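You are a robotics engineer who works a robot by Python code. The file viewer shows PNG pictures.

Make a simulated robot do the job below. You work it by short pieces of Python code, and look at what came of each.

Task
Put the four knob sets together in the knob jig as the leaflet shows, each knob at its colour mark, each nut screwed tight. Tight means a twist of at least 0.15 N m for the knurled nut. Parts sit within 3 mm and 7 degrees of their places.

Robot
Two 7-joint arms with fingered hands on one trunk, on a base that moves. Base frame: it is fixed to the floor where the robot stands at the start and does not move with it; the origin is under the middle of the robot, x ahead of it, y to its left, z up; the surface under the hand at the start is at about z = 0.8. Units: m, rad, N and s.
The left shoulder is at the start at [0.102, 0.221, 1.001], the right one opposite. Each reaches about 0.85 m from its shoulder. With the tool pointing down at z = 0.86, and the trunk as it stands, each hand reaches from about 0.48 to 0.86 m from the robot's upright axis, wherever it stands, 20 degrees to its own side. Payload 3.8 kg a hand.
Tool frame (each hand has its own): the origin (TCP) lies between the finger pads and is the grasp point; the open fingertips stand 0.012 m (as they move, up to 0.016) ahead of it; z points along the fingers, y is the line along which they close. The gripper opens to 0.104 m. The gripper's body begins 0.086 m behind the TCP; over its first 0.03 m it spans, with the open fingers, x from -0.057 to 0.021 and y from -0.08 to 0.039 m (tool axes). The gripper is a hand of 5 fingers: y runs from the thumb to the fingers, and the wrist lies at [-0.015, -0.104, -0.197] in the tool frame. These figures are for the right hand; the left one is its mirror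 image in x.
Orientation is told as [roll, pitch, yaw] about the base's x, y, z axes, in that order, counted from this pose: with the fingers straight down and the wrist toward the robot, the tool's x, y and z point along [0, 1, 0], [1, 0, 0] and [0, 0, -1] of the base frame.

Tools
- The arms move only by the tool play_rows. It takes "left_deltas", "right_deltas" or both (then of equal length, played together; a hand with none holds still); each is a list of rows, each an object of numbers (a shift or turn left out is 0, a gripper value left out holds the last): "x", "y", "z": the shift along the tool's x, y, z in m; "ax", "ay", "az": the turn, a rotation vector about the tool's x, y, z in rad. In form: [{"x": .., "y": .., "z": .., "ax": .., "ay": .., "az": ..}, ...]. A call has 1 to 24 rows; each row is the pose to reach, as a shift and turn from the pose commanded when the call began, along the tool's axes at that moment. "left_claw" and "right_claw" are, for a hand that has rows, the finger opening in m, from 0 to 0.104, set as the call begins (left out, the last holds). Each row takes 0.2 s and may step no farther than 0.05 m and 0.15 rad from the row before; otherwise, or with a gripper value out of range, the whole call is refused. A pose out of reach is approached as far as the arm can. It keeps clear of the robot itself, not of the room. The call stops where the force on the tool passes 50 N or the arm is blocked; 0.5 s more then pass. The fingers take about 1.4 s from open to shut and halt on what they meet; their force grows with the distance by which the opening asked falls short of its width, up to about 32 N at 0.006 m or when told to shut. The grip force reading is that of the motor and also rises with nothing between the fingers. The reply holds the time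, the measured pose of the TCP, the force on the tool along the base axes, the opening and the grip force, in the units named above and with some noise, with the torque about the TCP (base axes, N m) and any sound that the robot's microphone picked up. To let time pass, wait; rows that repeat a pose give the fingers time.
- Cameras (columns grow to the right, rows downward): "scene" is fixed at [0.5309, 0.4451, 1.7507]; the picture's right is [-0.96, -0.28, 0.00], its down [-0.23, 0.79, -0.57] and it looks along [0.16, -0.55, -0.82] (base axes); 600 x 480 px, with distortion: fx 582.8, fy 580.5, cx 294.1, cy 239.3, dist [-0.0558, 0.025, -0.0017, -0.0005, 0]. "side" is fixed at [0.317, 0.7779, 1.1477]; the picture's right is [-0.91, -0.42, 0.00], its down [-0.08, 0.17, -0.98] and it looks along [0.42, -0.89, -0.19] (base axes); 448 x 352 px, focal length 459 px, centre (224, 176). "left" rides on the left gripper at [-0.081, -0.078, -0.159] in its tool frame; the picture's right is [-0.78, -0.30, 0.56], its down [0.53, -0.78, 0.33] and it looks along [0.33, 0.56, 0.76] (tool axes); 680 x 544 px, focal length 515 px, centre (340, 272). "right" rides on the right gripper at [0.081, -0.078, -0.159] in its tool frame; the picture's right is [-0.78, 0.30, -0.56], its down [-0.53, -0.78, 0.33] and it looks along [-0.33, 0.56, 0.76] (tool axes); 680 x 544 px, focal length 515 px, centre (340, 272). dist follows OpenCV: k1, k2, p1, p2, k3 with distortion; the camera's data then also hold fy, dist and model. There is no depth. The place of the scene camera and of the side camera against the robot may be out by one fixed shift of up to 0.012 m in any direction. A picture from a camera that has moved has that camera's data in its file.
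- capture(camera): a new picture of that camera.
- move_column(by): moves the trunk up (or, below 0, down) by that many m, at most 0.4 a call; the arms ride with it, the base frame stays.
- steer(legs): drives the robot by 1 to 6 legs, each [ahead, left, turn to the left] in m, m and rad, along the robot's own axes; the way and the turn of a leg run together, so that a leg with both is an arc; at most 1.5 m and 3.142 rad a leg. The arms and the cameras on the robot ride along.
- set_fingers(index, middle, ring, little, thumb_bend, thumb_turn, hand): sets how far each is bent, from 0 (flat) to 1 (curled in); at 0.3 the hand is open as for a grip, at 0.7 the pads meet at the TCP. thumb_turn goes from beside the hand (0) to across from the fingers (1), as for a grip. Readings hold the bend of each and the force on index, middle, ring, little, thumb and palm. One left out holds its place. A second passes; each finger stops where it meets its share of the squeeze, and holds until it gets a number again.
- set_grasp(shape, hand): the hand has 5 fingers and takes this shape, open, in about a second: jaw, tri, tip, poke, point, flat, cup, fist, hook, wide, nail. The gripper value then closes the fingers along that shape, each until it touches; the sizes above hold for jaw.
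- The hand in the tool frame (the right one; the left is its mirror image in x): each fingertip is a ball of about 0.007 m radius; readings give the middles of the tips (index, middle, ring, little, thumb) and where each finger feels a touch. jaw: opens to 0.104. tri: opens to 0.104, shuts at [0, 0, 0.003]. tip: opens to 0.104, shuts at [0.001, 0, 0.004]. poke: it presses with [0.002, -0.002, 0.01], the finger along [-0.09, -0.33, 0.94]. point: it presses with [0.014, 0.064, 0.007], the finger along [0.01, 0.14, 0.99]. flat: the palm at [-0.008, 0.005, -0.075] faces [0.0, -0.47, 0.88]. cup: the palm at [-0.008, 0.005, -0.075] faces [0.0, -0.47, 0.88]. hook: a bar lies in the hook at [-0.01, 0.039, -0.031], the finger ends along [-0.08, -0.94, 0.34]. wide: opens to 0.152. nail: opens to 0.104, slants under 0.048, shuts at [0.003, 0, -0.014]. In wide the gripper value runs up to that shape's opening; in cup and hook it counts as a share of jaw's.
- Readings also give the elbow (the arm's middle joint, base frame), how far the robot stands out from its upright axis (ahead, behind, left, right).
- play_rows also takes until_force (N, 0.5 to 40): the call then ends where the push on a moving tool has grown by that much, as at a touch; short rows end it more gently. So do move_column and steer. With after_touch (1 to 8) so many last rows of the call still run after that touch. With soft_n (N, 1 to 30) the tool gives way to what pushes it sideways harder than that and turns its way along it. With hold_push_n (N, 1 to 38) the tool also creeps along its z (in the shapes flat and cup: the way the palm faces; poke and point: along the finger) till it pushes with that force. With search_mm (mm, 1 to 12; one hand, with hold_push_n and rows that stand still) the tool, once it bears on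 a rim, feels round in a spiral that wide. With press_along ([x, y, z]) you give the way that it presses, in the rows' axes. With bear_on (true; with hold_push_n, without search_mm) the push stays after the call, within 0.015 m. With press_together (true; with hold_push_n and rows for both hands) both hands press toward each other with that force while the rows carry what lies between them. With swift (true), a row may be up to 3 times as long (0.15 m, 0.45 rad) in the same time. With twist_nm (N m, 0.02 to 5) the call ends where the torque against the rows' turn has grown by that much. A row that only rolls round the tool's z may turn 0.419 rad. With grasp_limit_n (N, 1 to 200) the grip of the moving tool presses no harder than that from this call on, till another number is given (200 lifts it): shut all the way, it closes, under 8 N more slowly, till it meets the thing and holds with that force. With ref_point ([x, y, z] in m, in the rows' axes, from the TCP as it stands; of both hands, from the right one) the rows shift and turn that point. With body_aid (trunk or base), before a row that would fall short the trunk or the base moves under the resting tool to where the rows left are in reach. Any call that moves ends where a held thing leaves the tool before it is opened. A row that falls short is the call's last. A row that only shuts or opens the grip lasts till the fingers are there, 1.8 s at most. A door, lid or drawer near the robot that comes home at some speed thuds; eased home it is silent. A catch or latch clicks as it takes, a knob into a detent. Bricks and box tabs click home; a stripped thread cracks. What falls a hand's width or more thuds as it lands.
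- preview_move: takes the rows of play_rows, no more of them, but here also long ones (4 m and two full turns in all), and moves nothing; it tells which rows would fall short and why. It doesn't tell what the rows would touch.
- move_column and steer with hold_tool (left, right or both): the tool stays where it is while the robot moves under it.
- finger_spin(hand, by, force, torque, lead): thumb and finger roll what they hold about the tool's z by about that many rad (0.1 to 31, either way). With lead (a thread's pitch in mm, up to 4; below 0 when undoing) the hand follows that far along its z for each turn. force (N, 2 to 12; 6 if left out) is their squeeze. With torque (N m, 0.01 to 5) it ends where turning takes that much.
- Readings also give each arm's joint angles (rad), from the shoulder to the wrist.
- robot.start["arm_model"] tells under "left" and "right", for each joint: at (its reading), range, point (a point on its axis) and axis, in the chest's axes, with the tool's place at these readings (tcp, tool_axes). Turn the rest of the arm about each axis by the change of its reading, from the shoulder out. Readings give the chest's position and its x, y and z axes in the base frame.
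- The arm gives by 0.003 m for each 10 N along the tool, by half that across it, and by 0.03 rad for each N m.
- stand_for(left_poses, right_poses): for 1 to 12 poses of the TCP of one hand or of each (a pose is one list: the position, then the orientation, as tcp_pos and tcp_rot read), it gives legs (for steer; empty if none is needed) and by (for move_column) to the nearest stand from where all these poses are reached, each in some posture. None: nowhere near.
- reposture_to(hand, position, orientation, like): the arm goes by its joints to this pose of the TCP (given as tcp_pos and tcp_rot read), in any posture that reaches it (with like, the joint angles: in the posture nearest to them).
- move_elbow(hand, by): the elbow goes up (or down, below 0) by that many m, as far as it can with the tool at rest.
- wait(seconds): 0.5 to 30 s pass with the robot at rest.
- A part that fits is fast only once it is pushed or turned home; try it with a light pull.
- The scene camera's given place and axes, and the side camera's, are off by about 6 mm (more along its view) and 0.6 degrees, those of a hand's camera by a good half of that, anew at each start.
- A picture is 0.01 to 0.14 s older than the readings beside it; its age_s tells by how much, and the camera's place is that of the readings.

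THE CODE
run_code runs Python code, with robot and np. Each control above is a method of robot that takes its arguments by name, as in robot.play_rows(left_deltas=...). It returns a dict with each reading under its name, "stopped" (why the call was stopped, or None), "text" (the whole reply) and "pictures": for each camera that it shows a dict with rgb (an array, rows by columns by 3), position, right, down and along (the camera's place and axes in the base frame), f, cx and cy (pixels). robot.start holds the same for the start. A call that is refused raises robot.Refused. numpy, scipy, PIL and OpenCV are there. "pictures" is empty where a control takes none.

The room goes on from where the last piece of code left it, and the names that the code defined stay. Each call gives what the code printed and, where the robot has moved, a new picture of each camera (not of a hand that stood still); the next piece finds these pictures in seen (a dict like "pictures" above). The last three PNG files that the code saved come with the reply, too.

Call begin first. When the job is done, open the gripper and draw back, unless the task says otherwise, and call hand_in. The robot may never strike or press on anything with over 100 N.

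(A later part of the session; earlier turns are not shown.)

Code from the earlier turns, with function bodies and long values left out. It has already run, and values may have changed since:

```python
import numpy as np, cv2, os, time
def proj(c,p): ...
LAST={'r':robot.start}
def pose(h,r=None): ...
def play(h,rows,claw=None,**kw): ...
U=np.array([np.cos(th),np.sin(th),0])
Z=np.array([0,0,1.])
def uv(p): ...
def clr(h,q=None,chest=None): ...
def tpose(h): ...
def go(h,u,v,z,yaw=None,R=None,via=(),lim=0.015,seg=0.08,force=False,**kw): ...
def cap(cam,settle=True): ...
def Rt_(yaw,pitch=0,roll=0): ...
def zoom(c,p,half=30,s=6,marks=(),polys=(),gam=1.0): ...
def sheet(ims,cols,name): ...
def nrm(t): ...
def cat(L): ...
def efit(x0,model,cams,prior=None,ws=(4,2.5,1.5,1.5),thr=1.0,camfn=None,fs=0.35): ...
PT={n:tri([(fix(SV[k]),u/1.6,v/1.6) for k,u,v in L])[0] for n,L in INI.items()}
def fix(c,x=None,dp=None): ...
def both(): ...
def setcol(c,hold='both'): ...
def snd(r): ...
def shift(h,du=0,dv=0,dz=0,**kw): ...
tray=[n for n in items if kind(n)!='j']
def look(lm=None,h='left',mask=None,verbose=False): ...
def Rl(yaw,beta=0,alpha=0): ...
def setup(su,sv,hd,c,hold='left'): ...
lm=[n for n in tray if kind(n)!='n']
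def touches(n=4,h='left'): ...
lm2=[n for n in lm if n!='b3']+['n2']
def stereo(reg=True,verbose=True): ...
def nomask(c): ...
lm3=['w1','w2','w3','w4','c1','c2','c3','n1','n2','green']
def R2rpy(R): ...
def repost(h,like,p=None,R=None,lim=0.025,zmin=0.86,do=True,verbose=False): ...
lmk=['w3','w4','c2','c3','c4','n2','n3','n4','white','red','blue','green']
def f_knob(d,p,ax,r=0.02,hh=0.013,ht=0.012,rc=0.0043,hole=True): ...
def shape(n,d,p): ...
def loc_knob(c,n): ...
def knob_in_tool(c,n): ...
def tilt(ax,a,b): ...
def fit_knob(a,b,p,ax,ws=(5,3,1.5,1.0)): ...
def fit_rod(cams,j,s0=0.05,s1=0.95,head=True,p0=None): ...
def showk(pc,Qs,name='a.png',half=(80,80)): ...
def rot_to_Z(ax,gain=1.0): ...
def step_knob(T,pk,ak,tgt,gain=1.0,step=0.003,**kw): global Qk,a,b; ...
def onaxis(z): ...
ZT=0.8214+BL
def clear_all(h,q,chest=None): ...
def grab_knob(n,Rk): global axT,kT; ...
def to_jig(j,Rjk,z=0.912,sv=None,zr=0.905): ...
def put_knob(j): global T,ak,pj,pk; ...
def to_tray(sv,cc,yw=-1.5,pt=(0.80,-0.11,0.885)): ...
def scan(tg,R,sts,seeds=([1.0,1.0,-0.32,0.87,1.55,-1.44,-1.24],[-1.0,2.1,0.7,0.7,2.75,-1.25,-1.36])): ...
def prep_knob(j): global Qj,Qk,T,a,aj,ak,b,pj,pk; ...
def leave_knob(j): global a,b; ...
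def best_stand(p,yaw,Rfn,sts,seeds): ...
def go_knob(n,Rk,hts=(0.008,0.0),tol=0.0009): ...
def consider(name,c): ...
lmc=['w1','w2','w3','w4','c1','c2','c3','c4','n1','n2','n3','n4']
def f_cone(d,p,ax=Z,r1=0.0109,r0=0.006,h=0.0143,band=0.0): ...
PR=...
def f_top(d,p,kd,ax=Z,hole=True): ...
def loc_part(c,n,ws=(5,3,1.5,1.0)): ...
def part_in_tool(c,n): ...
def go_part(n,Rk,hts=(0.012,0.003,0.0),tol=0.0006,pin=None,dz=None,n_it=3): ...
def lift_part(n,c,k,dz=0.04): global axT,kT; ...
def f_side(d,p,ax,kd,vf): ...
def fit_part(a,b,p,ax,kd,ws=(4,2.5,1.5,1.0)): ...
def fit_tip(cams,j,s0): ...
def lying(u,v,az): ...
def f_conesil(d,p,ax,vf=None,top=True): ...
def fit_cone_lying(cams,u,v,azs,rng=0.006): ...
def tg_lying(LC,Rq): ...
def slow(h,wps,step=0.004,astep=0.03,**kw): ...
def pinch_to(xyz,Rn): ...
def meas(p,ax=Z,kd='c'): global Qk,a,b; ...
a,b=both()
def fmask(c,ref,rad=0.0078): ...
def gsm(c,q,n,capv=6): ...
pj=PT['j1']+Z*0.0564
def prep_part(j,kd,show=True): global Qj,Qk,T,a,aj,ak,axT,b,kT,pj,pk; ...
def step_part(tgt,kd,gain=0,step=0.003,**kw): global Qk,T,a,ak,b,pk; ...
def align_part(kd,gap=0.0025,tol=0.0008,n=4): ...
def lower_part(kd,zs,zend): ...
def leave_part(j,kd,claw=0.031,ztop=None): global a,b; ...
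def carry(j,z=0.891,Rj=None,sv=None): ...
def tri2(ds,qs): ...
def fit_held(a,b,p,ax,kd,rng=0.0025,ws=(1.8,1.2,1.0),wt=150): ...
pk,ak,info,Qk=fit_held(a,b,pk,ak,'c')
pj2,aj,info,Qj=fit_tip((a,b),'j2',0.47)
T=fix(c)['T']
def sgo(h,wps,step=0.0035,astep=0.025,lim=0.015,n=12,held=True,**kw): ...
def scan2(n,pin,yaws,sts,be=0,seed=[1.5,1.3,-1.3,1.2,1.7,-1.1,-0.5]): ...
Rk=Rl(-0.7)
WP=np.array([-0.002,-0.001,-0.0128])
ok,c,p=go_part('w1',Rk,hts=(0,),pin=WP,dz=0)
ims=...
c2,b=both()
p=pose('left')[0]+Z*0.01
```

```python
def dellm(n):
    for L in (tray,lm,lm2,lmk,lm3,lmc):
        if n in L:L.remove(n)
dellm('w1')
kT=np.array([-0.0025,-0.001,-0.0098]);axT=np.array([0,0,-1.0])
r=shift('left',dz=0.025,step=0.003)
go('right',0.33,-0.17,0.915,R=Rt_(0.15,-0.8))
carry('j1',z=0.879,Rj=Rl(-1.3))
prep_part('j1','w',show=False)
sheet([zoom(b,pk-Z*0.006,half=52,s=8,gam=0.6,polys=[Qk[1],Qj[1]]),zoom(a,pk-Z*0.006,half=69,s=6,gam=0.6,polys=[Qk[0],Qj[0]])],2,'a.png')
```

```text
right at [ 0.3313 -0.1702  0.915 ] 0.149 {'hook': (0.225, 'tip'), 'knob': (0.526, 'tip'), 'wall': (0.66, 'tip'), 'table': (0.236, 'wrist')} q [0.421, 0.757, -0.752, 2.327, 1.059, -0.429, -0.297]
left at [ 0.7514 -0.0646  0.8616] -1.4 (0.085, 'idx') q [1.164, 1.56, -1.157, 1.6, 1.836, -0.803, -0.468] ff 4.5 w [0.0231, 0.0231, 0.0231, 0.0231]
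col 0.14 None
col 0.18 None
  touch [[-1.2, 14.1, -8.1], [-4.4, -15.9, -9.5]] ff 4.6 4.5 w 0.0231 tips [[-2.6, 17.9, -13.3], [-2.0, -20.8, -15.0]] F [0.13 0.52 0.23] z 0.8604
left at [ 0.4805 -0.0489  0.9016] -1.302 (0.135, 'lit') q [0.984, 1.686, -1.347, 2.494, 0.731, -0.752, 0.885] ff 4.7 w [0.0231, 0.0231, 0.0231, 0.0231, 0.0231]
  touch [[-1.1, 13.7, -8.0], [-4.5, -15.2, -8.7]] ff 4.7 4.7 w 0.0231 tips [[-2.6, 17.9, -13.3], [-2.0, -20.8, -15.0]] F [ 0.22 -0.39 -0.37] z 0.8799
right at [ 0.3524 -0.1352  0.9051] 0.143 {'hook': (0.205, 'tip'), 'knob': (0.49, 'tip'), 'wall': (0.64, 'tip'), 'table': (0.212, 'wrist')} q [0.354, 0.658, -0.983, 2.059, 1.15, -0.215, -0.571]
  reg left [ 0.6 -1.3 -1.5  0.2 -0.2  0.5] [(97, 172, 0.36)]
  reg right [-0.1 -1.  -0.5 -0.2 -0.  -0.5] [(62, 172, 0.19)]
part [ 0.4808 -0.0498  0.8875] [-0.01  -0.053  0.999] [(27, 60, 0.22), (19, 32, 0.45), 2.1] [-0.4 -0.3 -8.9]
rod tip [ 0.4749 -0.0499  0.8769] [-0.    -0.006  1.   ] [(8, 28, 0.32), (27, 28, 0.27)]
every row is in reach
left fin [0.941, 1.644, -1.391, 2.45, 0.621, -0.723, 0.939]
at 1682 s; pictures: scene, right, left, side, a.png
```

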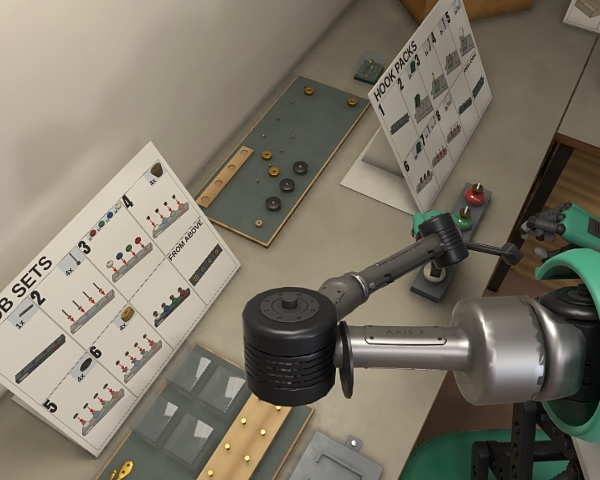

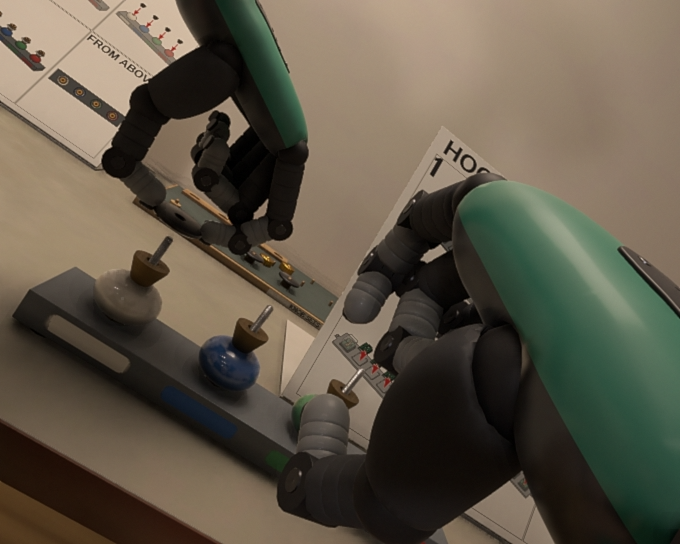

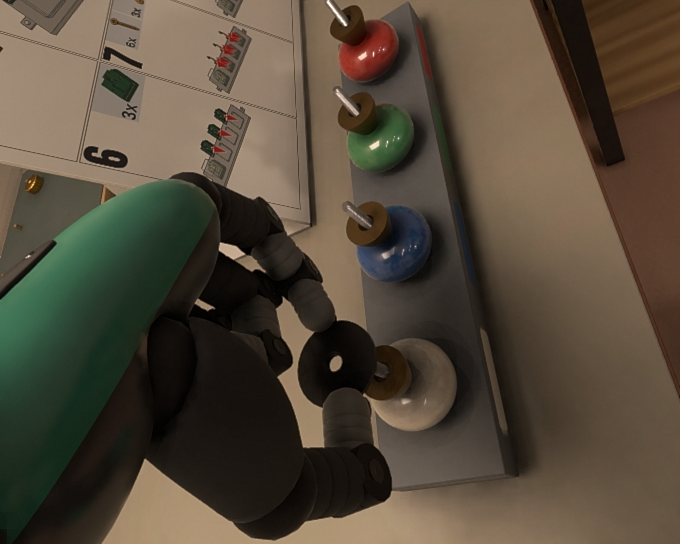

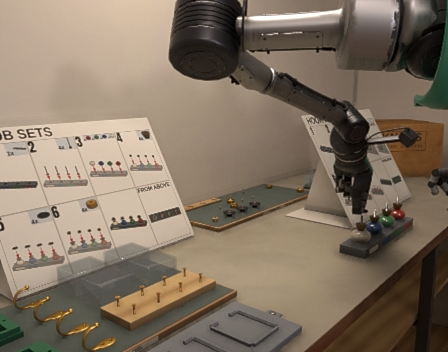

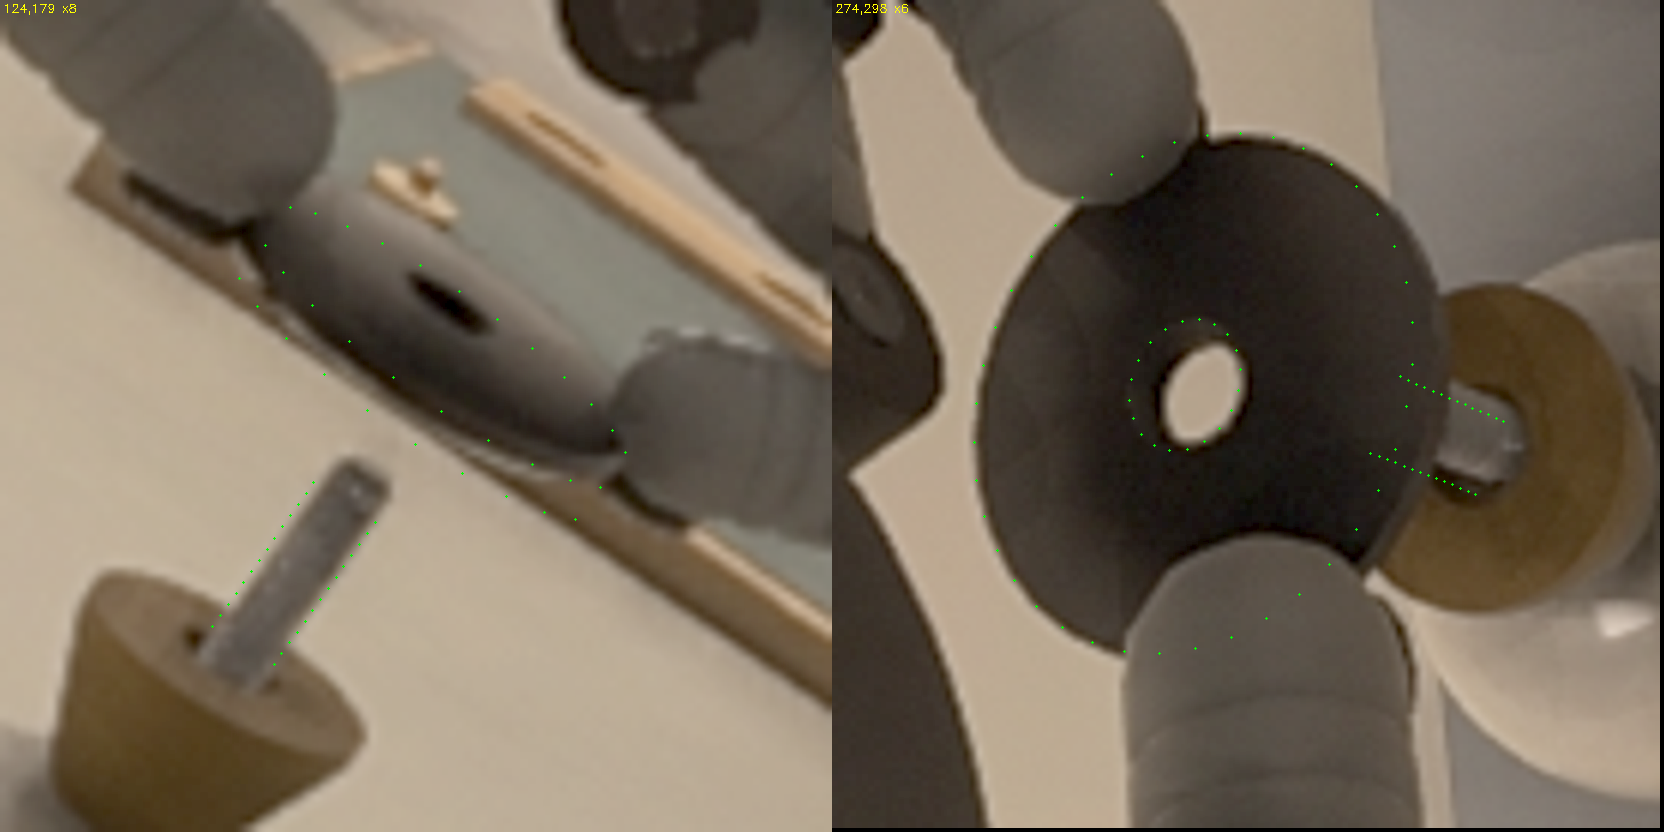

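```python
WM=dict(r=0.016,t=0.0012,H=0.0030,rh=0.003,zt=0.002,zb=0.0003)
def basis(ax,ref):
    e1=ref-ax*(ref@ax);e1=e1/np.linalg.norm(e1);return e1,np.cross(ax,e1)
TH=np.linspace(0,2*np.pi,180,endpoint=False)
def f_rev(d,p,ax,prof,vf,N=40):
    """outline of a convex body of revolution; prof=[(r,z)]; vf=(p,ax) fixes the sampling"""
    o=np.array(d['position'])-vf[0];e1,e2=basis(vf[1],o);t=np.linspace(0,2*np.pi,N,endpoint=False);r0=max(r for r,z in prof)
    f=lambda t:proj(d,vf[0]+r0*(np.cos(t)[:,None]*e1+np.sin(t)[:,None]*e2));n=nrm(f(t-0.02)-f(t+0.02));n*=np.sign(((f(t)-proj(d,vf[0]))*n).sum(1))[:,None]
    e1,e2=basis(ax,o);ring=np.cos(TH)[:,None]*e1+np.sin(TH)[:,None]*e2
    Q=proj(d,np.concatenate([p+ax*z+r*ring for r,z in prof]));return Q[(Q@n.T).argmax(0)],n
def arcs(d,p,ax,r,t0,t1,N,vf):
    e1,e2=basis(ax,np.array(d['position'])-vf[0]);t=np.linspace(t0,t1,N);f=lambda t:proj(d,p+r*(np.cos(t)[:,None]*e1+np.sin(t)[:,None]*e2));return f(t),nrm(f(t-0.02)-f(t+0.02))
def f_wash(d,p,ax,k,vf,M=None,hole=True):
    """p = centre of the washer's underside"""
    M=M or WM;prof=[(M['r'],0)]+[(s*M['r'],M['t']+(M['H']-M['t'])*(1-s*s)) for s in (1,0.85,0.7,0.5,0.25)]
    L=[f_rev(d,p,ax,prof,vf)]
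    if k==0 and hole:L+=[arcs(d,p+ax*M['zt'],ax,M['rh'],-1.1,1.1,8,vf),arcs(d,p+ax*M['zb'],ax,M['rh'],np.pi-1.1,np.pi+1.1,8,vf)]
    return cat(L)
cs=[fmask(a,a),fmask(b,a)];ds=[fix(c) for c in cs]
p0=tri2(ds,[(274+(1204-832)/6,298+395/6),(124+440/8,179+325/8)]);print(uv(p0),[proj(d,p0) for d in ds],(274+(1204-832)/6,298+395/6),(124+440/8,179+325/8))
p0=p0-Z*0.001;ax0=Z.copy()
for it in range(2):
    vf=(p0,ax0)
    def m(x,d,k):
        M=dict(r=WM['r']+x[5],t=WM['t']+x[6],H=WM['H']+x[7],rh=WM['rh']+x[8],zt=WM['zt']+x[9],zb=WM['zb']);q,n=f_wash(d,p0+x[:3],tilt(ax0,x[3],x[4]),k,vf,M);return q+(np.array([x[10],x[11]])*1000 if k else 0),n
    x,info,sd=efit(np.zeros(12),m,cs,ws=(5,3,1.5,1.0),prior=lambda x:x*np.array([10,10,10,10,10,100,300,200,100,200,400,400]))
    print(np.round(x*1000,2),info,np.round(sd*1000,2))
    Q=[m(x,d,k)[0] for k,d in enumerate(ds)];p0=p0+x[:3];ax0=tilt(ax0,x[3],x[4])
print(uv(p0),uv(ax0),T[1].T@(p0-T[0]),T[1].T@ax0)
sheet([zoom(b,p0,half=52,s=8,gam=0.6,polys=[Q[1]]),zoom(a,p0,half=69,s=6,gam=0.6,polys=[Q[0]])],2,'b.png')
```

```text
[ 0.4786 -0.0484  0.889 ] [array([336.8172, 365.3093]), array([180.0637, 219.7447])] (336.0, 363.8333333333333) (179.0, 219.625)
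[ 0.36 -0.8   0.25 -2.48 -0.23 -0.13 -0.32 -0.   -0.26 -1.05 -1.81  0.39] [(45, 56, 0.18), (23, 40, 0.28)] [0.29 0.28 0.52 0.36 0.2  0.08 0.3  1.75 0.11 0.35 0.32 0.85]
[ 0.65 -0.66 -1.5   0.02 -0.37 -0.11  0.28  0.   -0.08 -0.51 -0.87  0.06] [(45, 56, 0.12), (23, 40, 0.23)] [0.29 0.28 0.52 0.35 0.24 0.08 0.31 1.75 0.11 0.35 0.29 0.84]
[ 0.4799 -0.0496  0.8867] [-0.0737 -0.018   0.9971] [-0.0012 -0.0007 -0.0081] [-0.0753  0.0044 -0.9971]
at 1682 s; pictures: b.png
```

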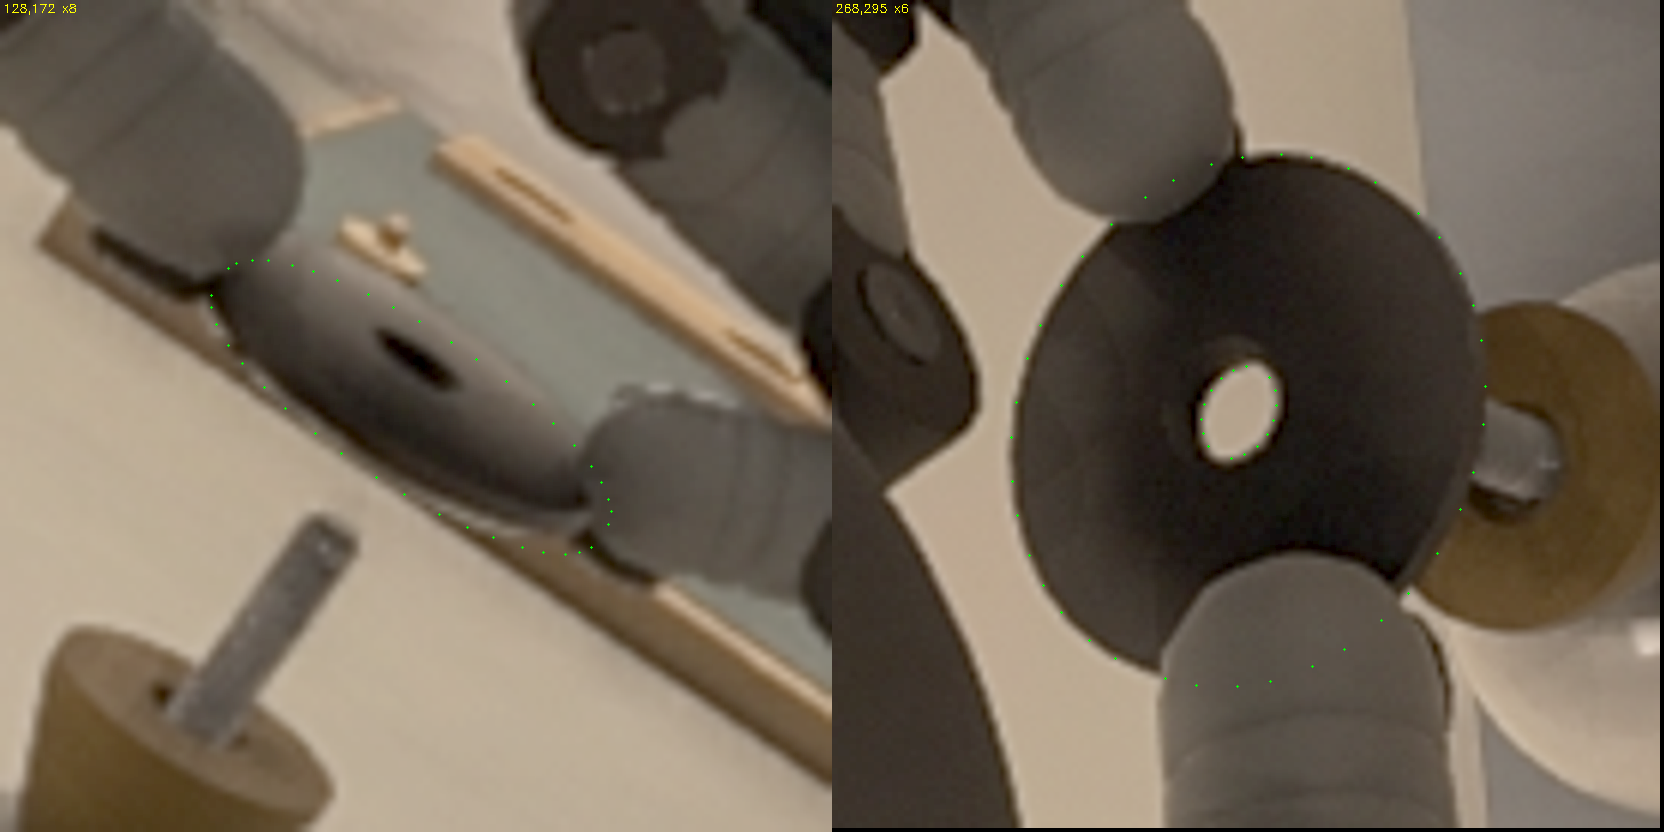

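```python
WM=dict(r=0.0159,t=0.0013,H=0.0030,rh=0.0029,zt=0.0015,zb=0.0003)
def f_wash(d,p,ax,k,vf,M=None,hole=True):
    """p = centre of the washer's underside"""
    M=M or WM;prof=[(M['r'],0)]+[(s*M['r'],M['t']+(M['H']-M['t'])*(1-s*s)) for s in (1,0.85,0.7,0.5,0.25)]
    L=[f_rev(d,p,ax,prof,vf)]
    if k==0 and hole:L+=[arcs(d,p+ax*M['zt'],ax,M['rh'],-1.1,1.1,8,vf),arcs(d,p+ax*M['zb'],ax,M['rh'],np.pi-1.1,np.pi+1.1,8,vf)]
    if k==1 and hole:L+=[arcs(d,p+ax*(M['H']-0.0005),ax,0.0033,0,2*np.pi*(1-1/20),20,vf)]
    return cat(L)
def fit_wash(a,b,p,ax,rng=0.0025,ws=(1.8,1.2,1.0),wt=100,hole=True,mask=True):
    cs=[fmask(a,a),fmask(b,a)] if mask else [nomask(a),nomask(b)];ds=[fix(c) for c in cs];vf=(p,ax);qs=[]
    for k,(c,d) in enumerate(zip(cs,ds)):
        q,n=f_wash(d,p,ax,k,vf,hole=hole);m=max(2.5,rng*d['f']/np.linalg.norm(p-d['position']));g=np.arange(-m,m+1e-6,0.5)
        sc=np.array([[gsm(c,q+[dx,dy],n) for dy in g] for dx in g]);i,j=np.unravel_index(sc.argmax(),sc.shape);qs.append(proj(d,p)+[g[i],g[j]])
    p1=tri2(ds,qs);res=[q-proj(d,p1) for d,q in zip(ds,qs)]
    dl=p1-ds[0]['position'];dl/=np.linalg.norm(dl);ep=proj(ds[1],p1+dl*0.001)-proj(ds[1],p1);en=np.array([-ep[1],ep[0]])/np.linalg.norm(ep)
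    def m(x,d,k):
        q,n=f_wash(d,p1+x[:3],tilt(ax,x[3],x[4]),k,vf,hole=hole);return q+res[k]+(en*x[5]*1000 if k else 0),n
    x,info,sd=efit(np.zeros(6),m,cs,ws=ws,prior=lambda x:x*np.array([30,30,30,wt,wt,100]))
    info.append(round(float(res[1]@en*1.6+x[5]*1000),1))
    return p1+x[:3],tilt(ax,x[3],x[4]),info,[m(x,d,k)[0] for k,d in enumerate(ds)]
pk,ak,info,Qk=fit_wash(a,b,p0,ax0);kT=T[1].T@(pk-T[0]);axT=T[1].T@ak
print(uv(pk),uv(ak),info,kT,axT)
sheet([zoom(b,pk,half=52,s=8,gam=0.6,polys=[Qk[1]]),zoom(a,pk,half=69,s=6,gam=0.6,polys=[Qk[0]])],2,'c.png')
```

```text
[ 0.4785 -0.0481  0.8882] [-0.0763 -0.0518  0.9957] [(45, 56, 0.21), (38, 60, 0.24), 2.1] [-0.0021 -0.0026 -0.0096] [-0.0868  0.0363 -0.9956]
at 1682 s; pictures: c.png
```

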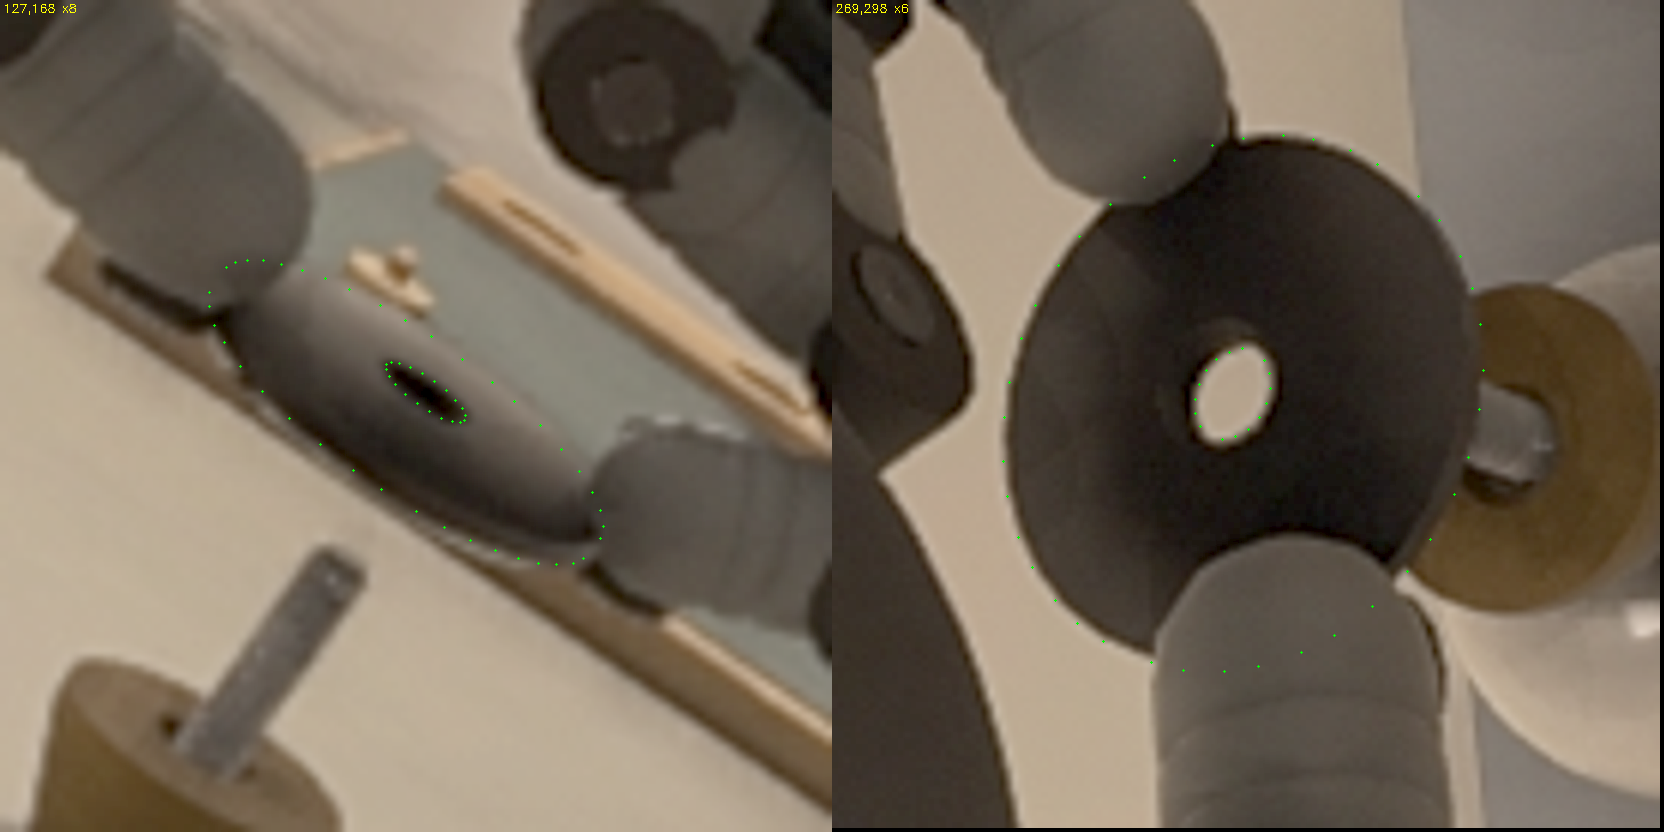

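```python
PR['w']['h']=0.0
_fit_held_c=fit_held
def fit_any(a,b,p,ax,kd,**kw):
    return fit_wash(a,b,p,ax,**kw) if kd=='w' else _fit_held_c(a,b,p,ax,kd,**kw)
fit_held=fit_any
r=shift('left',dz=0.015,step=0.003)
prep_part('j1','w',show=False)
ims=[zoom(b,pk-Z*0.014,half=52,s=6,gam=0.6,polys=[Qk[1],Qj[1]]),zoom(a,pk-Z*0.014,half=78,s=4,gam=0.6,polys=[Qk[0],Qj[0]])]
print(align_part('w',gap=0.002))
ims+=[zoom(b,pk-Z*0.004,half=52,s=6,gam=0.6,polys=[Qk[1]],marks=[pj]),zoom(a,pk,half=52,s=6,gam=0.6,polys=[Qk[0]],marks=[pj])]
sheet(ims,2,'a.png')
```

```text
Traceback (most recent call last):
  File "code78", line 8, in <lambda>
    x,info,sd=efit(c.get('dp',np.zeros(6)),lambda x,d,k:f_jig(d),[c],camfn=lambda x,c,k:fix(c,None,x),prior=lambda x:0.3*x/SIG,ws=ws,thr=0.8)
                                                        ~~~~~^^^
  File "code78", line 3, in f_jig
    L=[f_box(d,JIG)]+[f_hex(d,PT[f'j{j}'],0.0168,-0.004,N=4) for j in JP];return cat(L)
                      ~~~~~^^^^^^^^^^^^^^^^^^^^^^^^^^^^^^^^^
  File "code22", line 42, in f_hex
    P=hexpts(p,af,ang,ax);return cat([f_seg(d,P[i],P[i+1],N,0.18) for i in range(6)])
  File "code22", line 40, in hexpts
    a,b,_=basis(ax);t=ang+np.arange(7)*np.pi/3;return p+af/np.sqrt(3)*(np.cos(t)[:,None]*a+np.sin(t)[:,None]*b)
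          ~~~~~^^^^
TypeError: basis() missing 1 required positional argument: 'ref'
at 1684 s; pictures: scene, left, side
```

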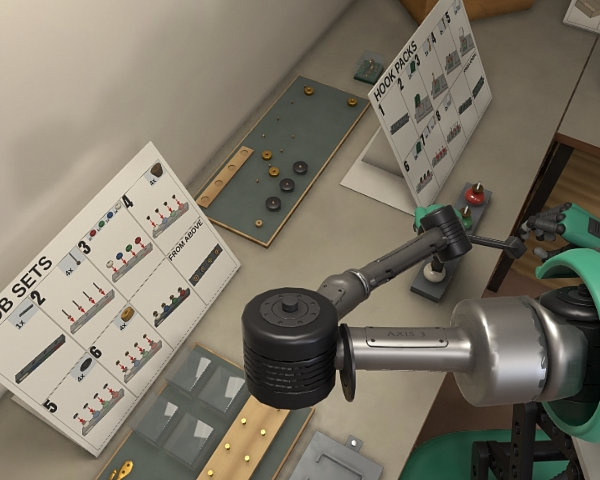

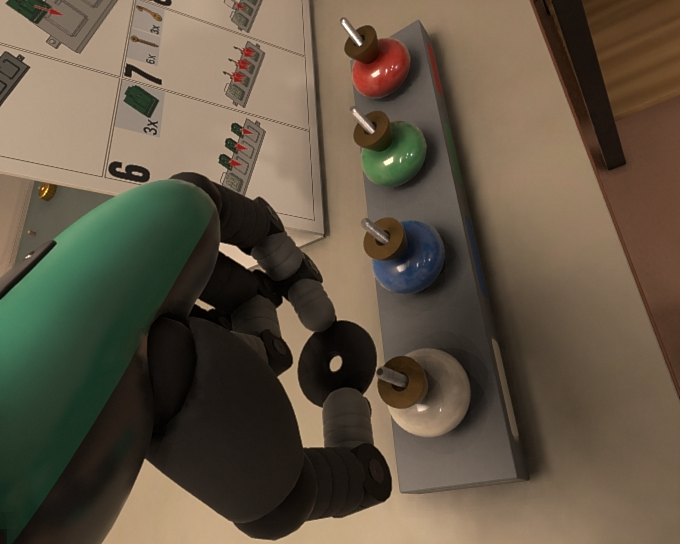

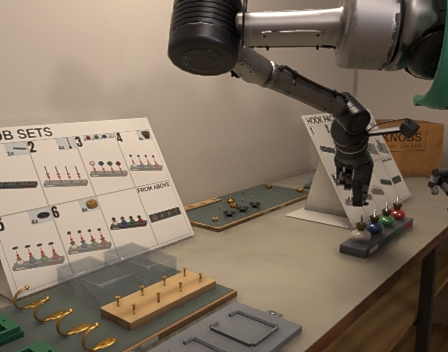

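```python
def basis(ax,ref=None):
    if ref is None:
        ax=np.asarray(ax,float);ax=ax/np.linalg.norm(ax);a=U-ax*(U@ax);a/=np.linalg.norm(a);return a,np.cross(ax,a),ax
    e1=ref-ax*(ref@ax);e1=e1/np.linalg.norm(e1);return e1,np.cross(ax,e1)
JP=[]
prep_part('j1','w',show=False)
ims=[zoom(b,pk-Z*0.014,half=52,s=6,gam=0.6,polys=[Qk[1],Qj[1]]),zoom(a,pk-Z*0.014,half=78,s=4,gam=0.6,polys=[Qk[0],Qj[0]])]
print(align_part('w',gap=0.002))
ims+=[zoom(b,pk-Z*0.004,half=52,s=6,gam=0.6,polys=[Qk[1]],marks=[pj]),zoom(a,pk,half=52,s=6,gam=0.6,polys=[Qk[0]],marks=[pj])]
sheet(ims,2,'a.png')
```

```text
reg left [ 0.   0.4  0.5  0.4 -0.5 -0.4] [(66, 76, 0.2)]
  reg right [-0.3 -1.2 -0.5  0.1  0.2 -0.7] [(38, 76, 0.1)]
part [ 0.4776 -0.0479  0.9033] [-0.099 -0.036  0.994] [(45, 56, 0.19), (48, 60, 0.15), -0.8] [-1.1 -1.  -8. ]
rod tip [ 0.4746 -0.05    0.8769] [-0.001 -0.003  1.   ] [(28, 28, 0.28), (26, 28, 0.58)]
every row is in reach
left fin [0.962, 1.667, -1.358, 2.475, 0.691, -0.742, 0.904]
  F [-0.4, 1.5, -0.5] bottom-axis [ 0.  -0.8] top z 0.8785 axis [-0.047 -0.019] [(40, 56, 0.14), (47, 60, 0.2), -0.2] in tool [-1.9 -1.3 -9.2]
  F [0.1, 0.2, -0.1] bottom-axis [-0.1 -0.4] top z 0.8785 axis [-0.019 -0.003] [(37, 56, 0.22), (47, 60, 0.15), -0.9] in tool [-1.5 -0.7 -8.6]
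True
at 1689 s; pictures: scene, left, side, a.png
```

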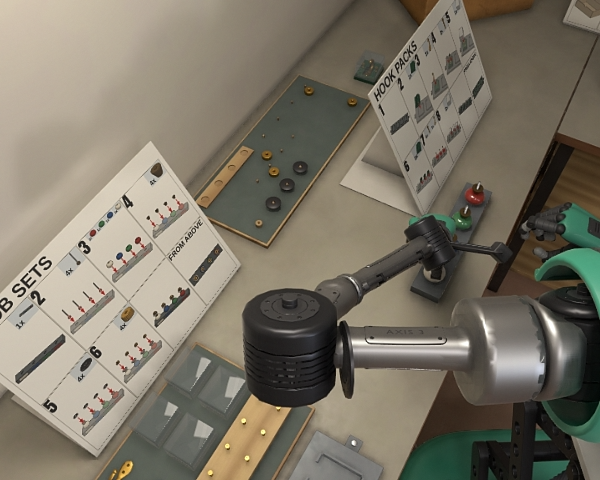

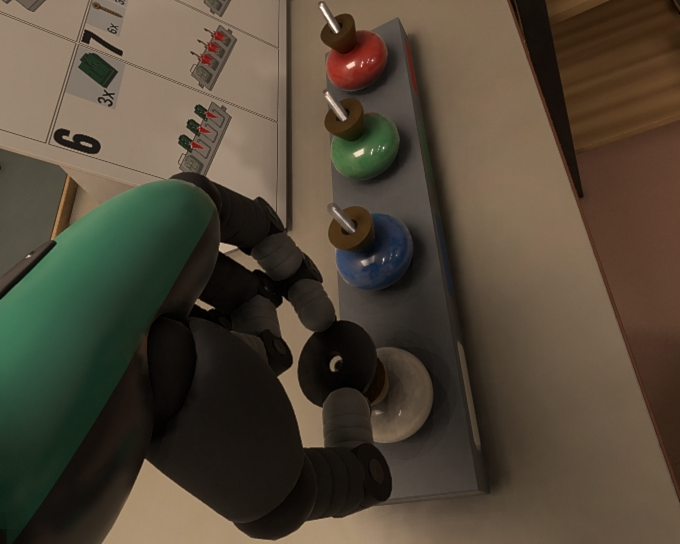

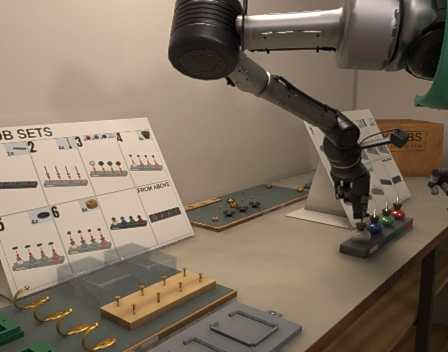

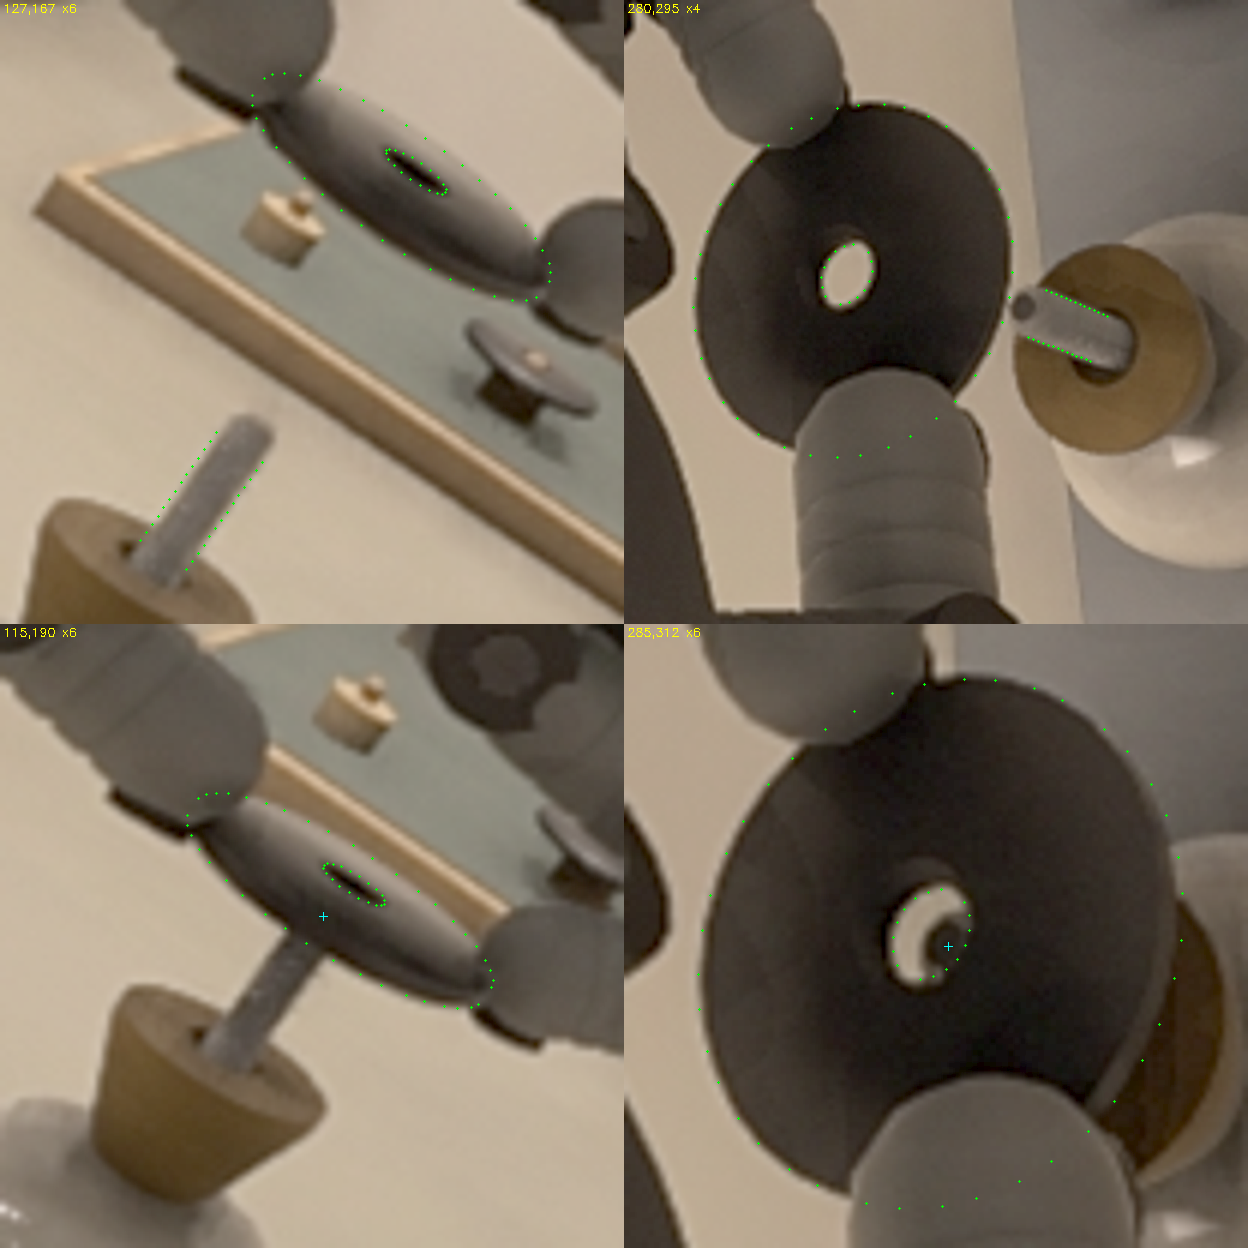

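```python
HOLE=[True]
def fit_any(a,b,p,ax,kd,**kw):
    return fit_wash(a,b,p,ax,hole=p[2]>ZT-0.001,**kw) if kd=='w' else _fit_held_c(a,b,p,ax,kd,**kw)
fit_held=fit_any
def leave_wash(j):
    global a,b
    r=play('left',[{}]*3,claw=0.039);snd(r)
    r=shift('left',dz=0.024,step=0.004,until_force=2)
    r=shift('left',dz=0.03,step=0.01,until_force=2)
    a,b=stereo(verbose=False);p,ax,info,Q=fit_wash(a,b,onaxis(0.860),Z,hole=False,mask=False);print('placed',np.round(uv(p-PT[j])[:2]*1000,1),'z',round(p[2],4),np.round(uv(ax),3),info)
    showk(p+Z*0.002,(Q,),'b.png')
ok=lower_part('w',(0.863,),0.8602);touches(1)
showk(pk,(Qk,),half=(64,64))
if ok and pk[2]<0.8625:leave_wash('j1')
```

```text
F [0.5, 0.6, -0.4] bottom-axis [-0.5  0.6] top z 0.871 axis [-0.018 -0.004] [(22, 40, 0.22), (25, 40, 0.13), -0.2] in tool [-2.  -1.  -9.4]
  F [0.6, 0.6, -0.3] bottom-axis [ 2.6 -0.1] top z 0.8615 axis [0.009 0.01 ] [(28, 40, 0.16), (25, 40, 0.21), -0.7] in tool [-1.2 -1.1 -8.1]
  F [-0.1, -0.2, 0.0] bottom-axis [-0.9  0.4] top z 0.8619 axis [-0.007 -0.012] [(29, 40, 0.19), (27, 40, 0.22), -0.1] in tool [-1.4 -1.3 -8.5]
  touch [[-1.2, 14.3, -7.8], [-4.2, -16.9, -9.2]] ff 4.3 5.2 w 0.0231 tips [[-2.6, 17.9, -13.3], [-2.0, -20.8, -15.0]] F [0.15 0.3  0.57] z 0.854
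placed [-0.7 -0.4] z 0.8618 [-0.041 -0.003  0.999] [(38, 40, 0.19), (40, 40, 0.2), -0.4]
at 1701 s; pictures: scene, left, side, a.png, b.png
```

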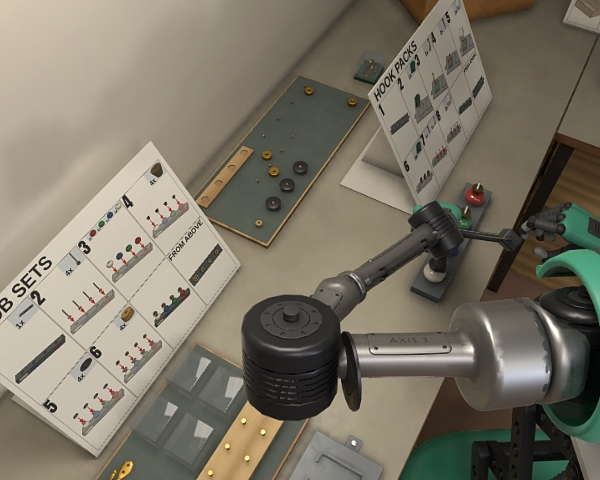

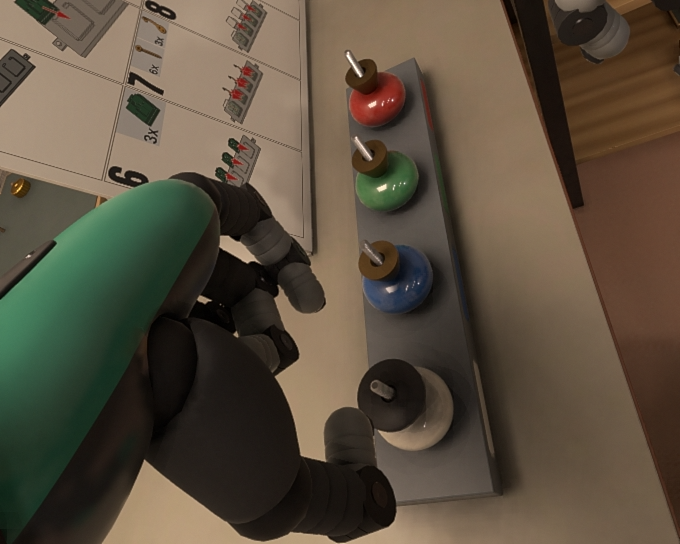

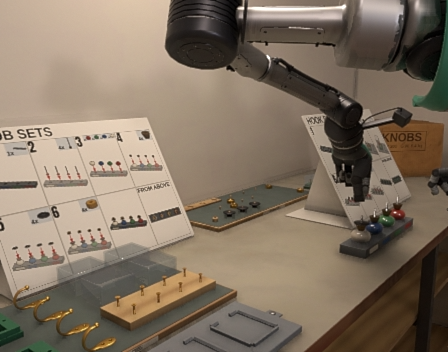

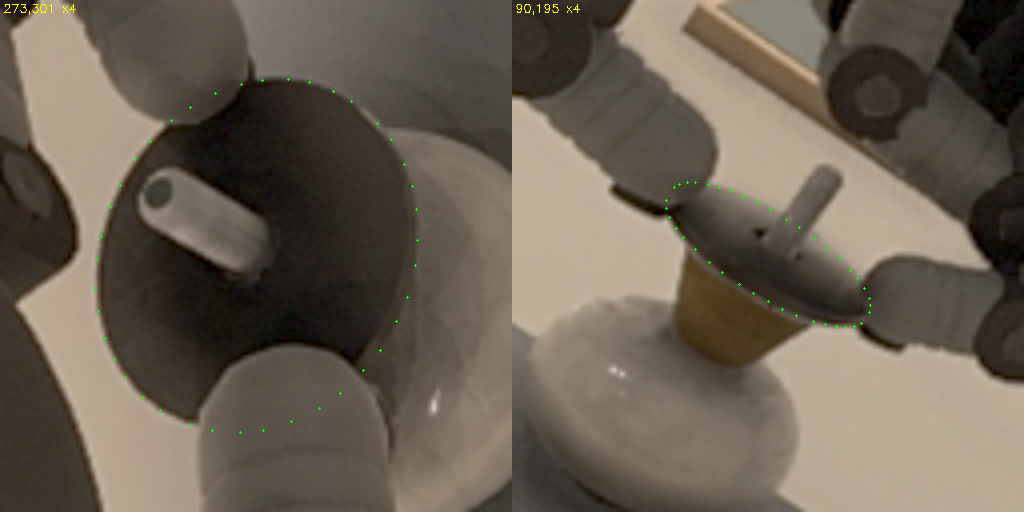

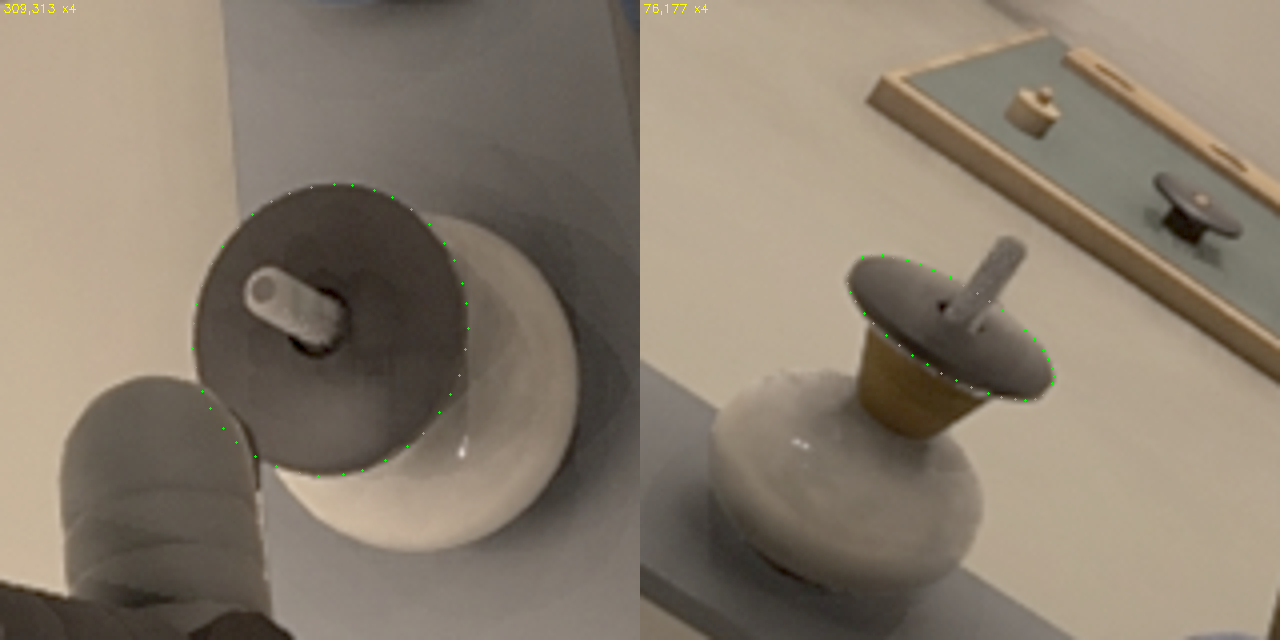

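```python
def fetch_wash(n,yw,sv,cc=0.10):
    global Rk,kT,axT
    go('right',0.33,min(tpose('right')[0][1]+0.05,-0.17),0.915,R=Rt_(0.15,-0.8))
    v=tpose('left')[0][1]
    go('left',0.62,-0.04,0.915,yaw=-1.3,via=([(0.478,-0.11,0.915,-1.35)] if v<-0.13 else [])+[(0.55,-0.045,0.915,-1.3)])
    setcol(0.11)
    go('left',0.79,-0.05,0.875,yaw=yw)
    setup(0.08,sv,-1.03,cc)
    r=play('left',[{}]*2,claw=0.042)
    Rk=Rl(yw);tg=PT[n]-Rk@WP
    go('left',*uv(tg+Z*0.028),R=Rk,seg=0.05)
    ok,c,p=go_part(n,Rk,pin=WP,dz=0);print(ok)
    ims=[zoom(c,p,half=72,s=5,gam=0.6)]
    if ok:
        r=play('left',[{}]*3,claw=0.0,grasp_limit_n=3.5);snd(r);touches(2)
        r=shift('left',dz=0.004,step=0.001,until_force=5);touches(1)
        r=shift('left',dz=0.008,step=0.001,until_force=3);touches(2)
        c2=look();ims.append(zoom(c2,pose('left')[0]+Z*0.01,half=72,s=5,gam=0.6));dellm(n)
        kT=np.array([-0.0016,-0.001,-0.0088]);axT=np.array([-0.07,0,-0.9975])
    sheet(ims,2,'a.png');return ok
fetch_wash('w2',-0.9,0.10)
```

```text
right at [ 0.3295 -0.1714  0.9143] 0.143 {'hook': (0.226, 'tip'), 'knob': (0.528, 'tip'), 'wall': (0.662, 'tip'), 'table': (0.236, 'wrist')} q [0.48, 0.81, -1.042, 2.072, 1.618, -0.148, -0.89]
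left at [ 0.6202 -0.0403  0.9174] -1.304 {'hook': (0.092, 'idx'), 'knob': (0.224, 'lit'), 'wall': (0.328, 'lit'), 'table': (0.217, 'wrist')} q [0.995, 1.726, -1.246, 2.091, 1.363, -0.602, 0.195]
col 0.11 None
left at [ 0.7904 -0.0486  0.8761] -0.901 {'hook': (0.11, 'cam'), 'knob': (0.105, 'palm'), 'wall': (0.16, 'lit'), 'table': (0.177, 'wrist')} q [1.134, 1.569, -1.131, 1.632, 1.407, -0.789, 0.262]
stand [ 0.0793  0.0988 -1.0229] None [0.561, 0.357, 0.598, 0.484] None
col 0.1 None
left at [ 0.825  -0.0521  0.8412] -0.902 {'hook': (0.109, 'cam'), 'knob': (0.078, 'body'), 'wall': (0.124, 'lit'), 'table': (0.142, 'wrist')} q [1.093, 1.553, -1.148, 1.494, 1.518, -0.696, 0.091]
  part in tool [-2.3 -1.5 15.3] [(49, 60, 0.37)] tcp z 0.8411 moved [ 0.4 -0.3]
  part in tool [-1.7 -1.   0.4] [(44, 60, 0.28)] tcp z 0.825 moved [ 0.6 -0.1]
  part in tool [ -3.7  -0.7 -11.3] [(38, 60, 0.39)] tcp z 0.8136 moved [ 0.2 -0.3]
  part in tool [ -1.3  -1.6 -11.8] [(46, 60, 0.42)] tcp z 0.8129 moved [ 0.1 -0.1]
  part in tool [ -2.3  -1.2 -13.5] [(41, 60, 0.38)] tcp z 0.8121 moved [ 0.1 -0.2]
  part in tool [ -1.9  -1.2 -12.8] [(43, 60, 0.34)] tcp z 0.8124 moved [ 0.4 -0.1]
True
  touch [[-3.1, 15.5, -10.8], [-1.0, -17.3, -9.8]] ff 3.5 4.5 w 0.0263 tips [[-1.5, 18.9, -14.0], [-2.0, -22.0, -15.2]] F [-0.16  0.01  2.34] z 0.8127
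  touch [[-1.5, 15.1, -8.4], [-0.8, -17.1, -9.5]] ff 3.6 4.0 w 0.0259 tips [[-1.5, 18.9, -14.0], [-2.0, -22.0, -15.2]] F [0.27 0.61 0.02] z 0.8162
  touch [[-3.2, 14.4, -8.1], [-0.4, -17.4, -9.6]] ff 4.0 4.6 w 0.0253 tips [[-2.8, 19.9, -13.6], [-1.1, -22.5, -14.9]] F [-0.28 -0.16 -0.46] z 0.8242
at 1727 s; pictures: scene, right, left, side, a.png
```

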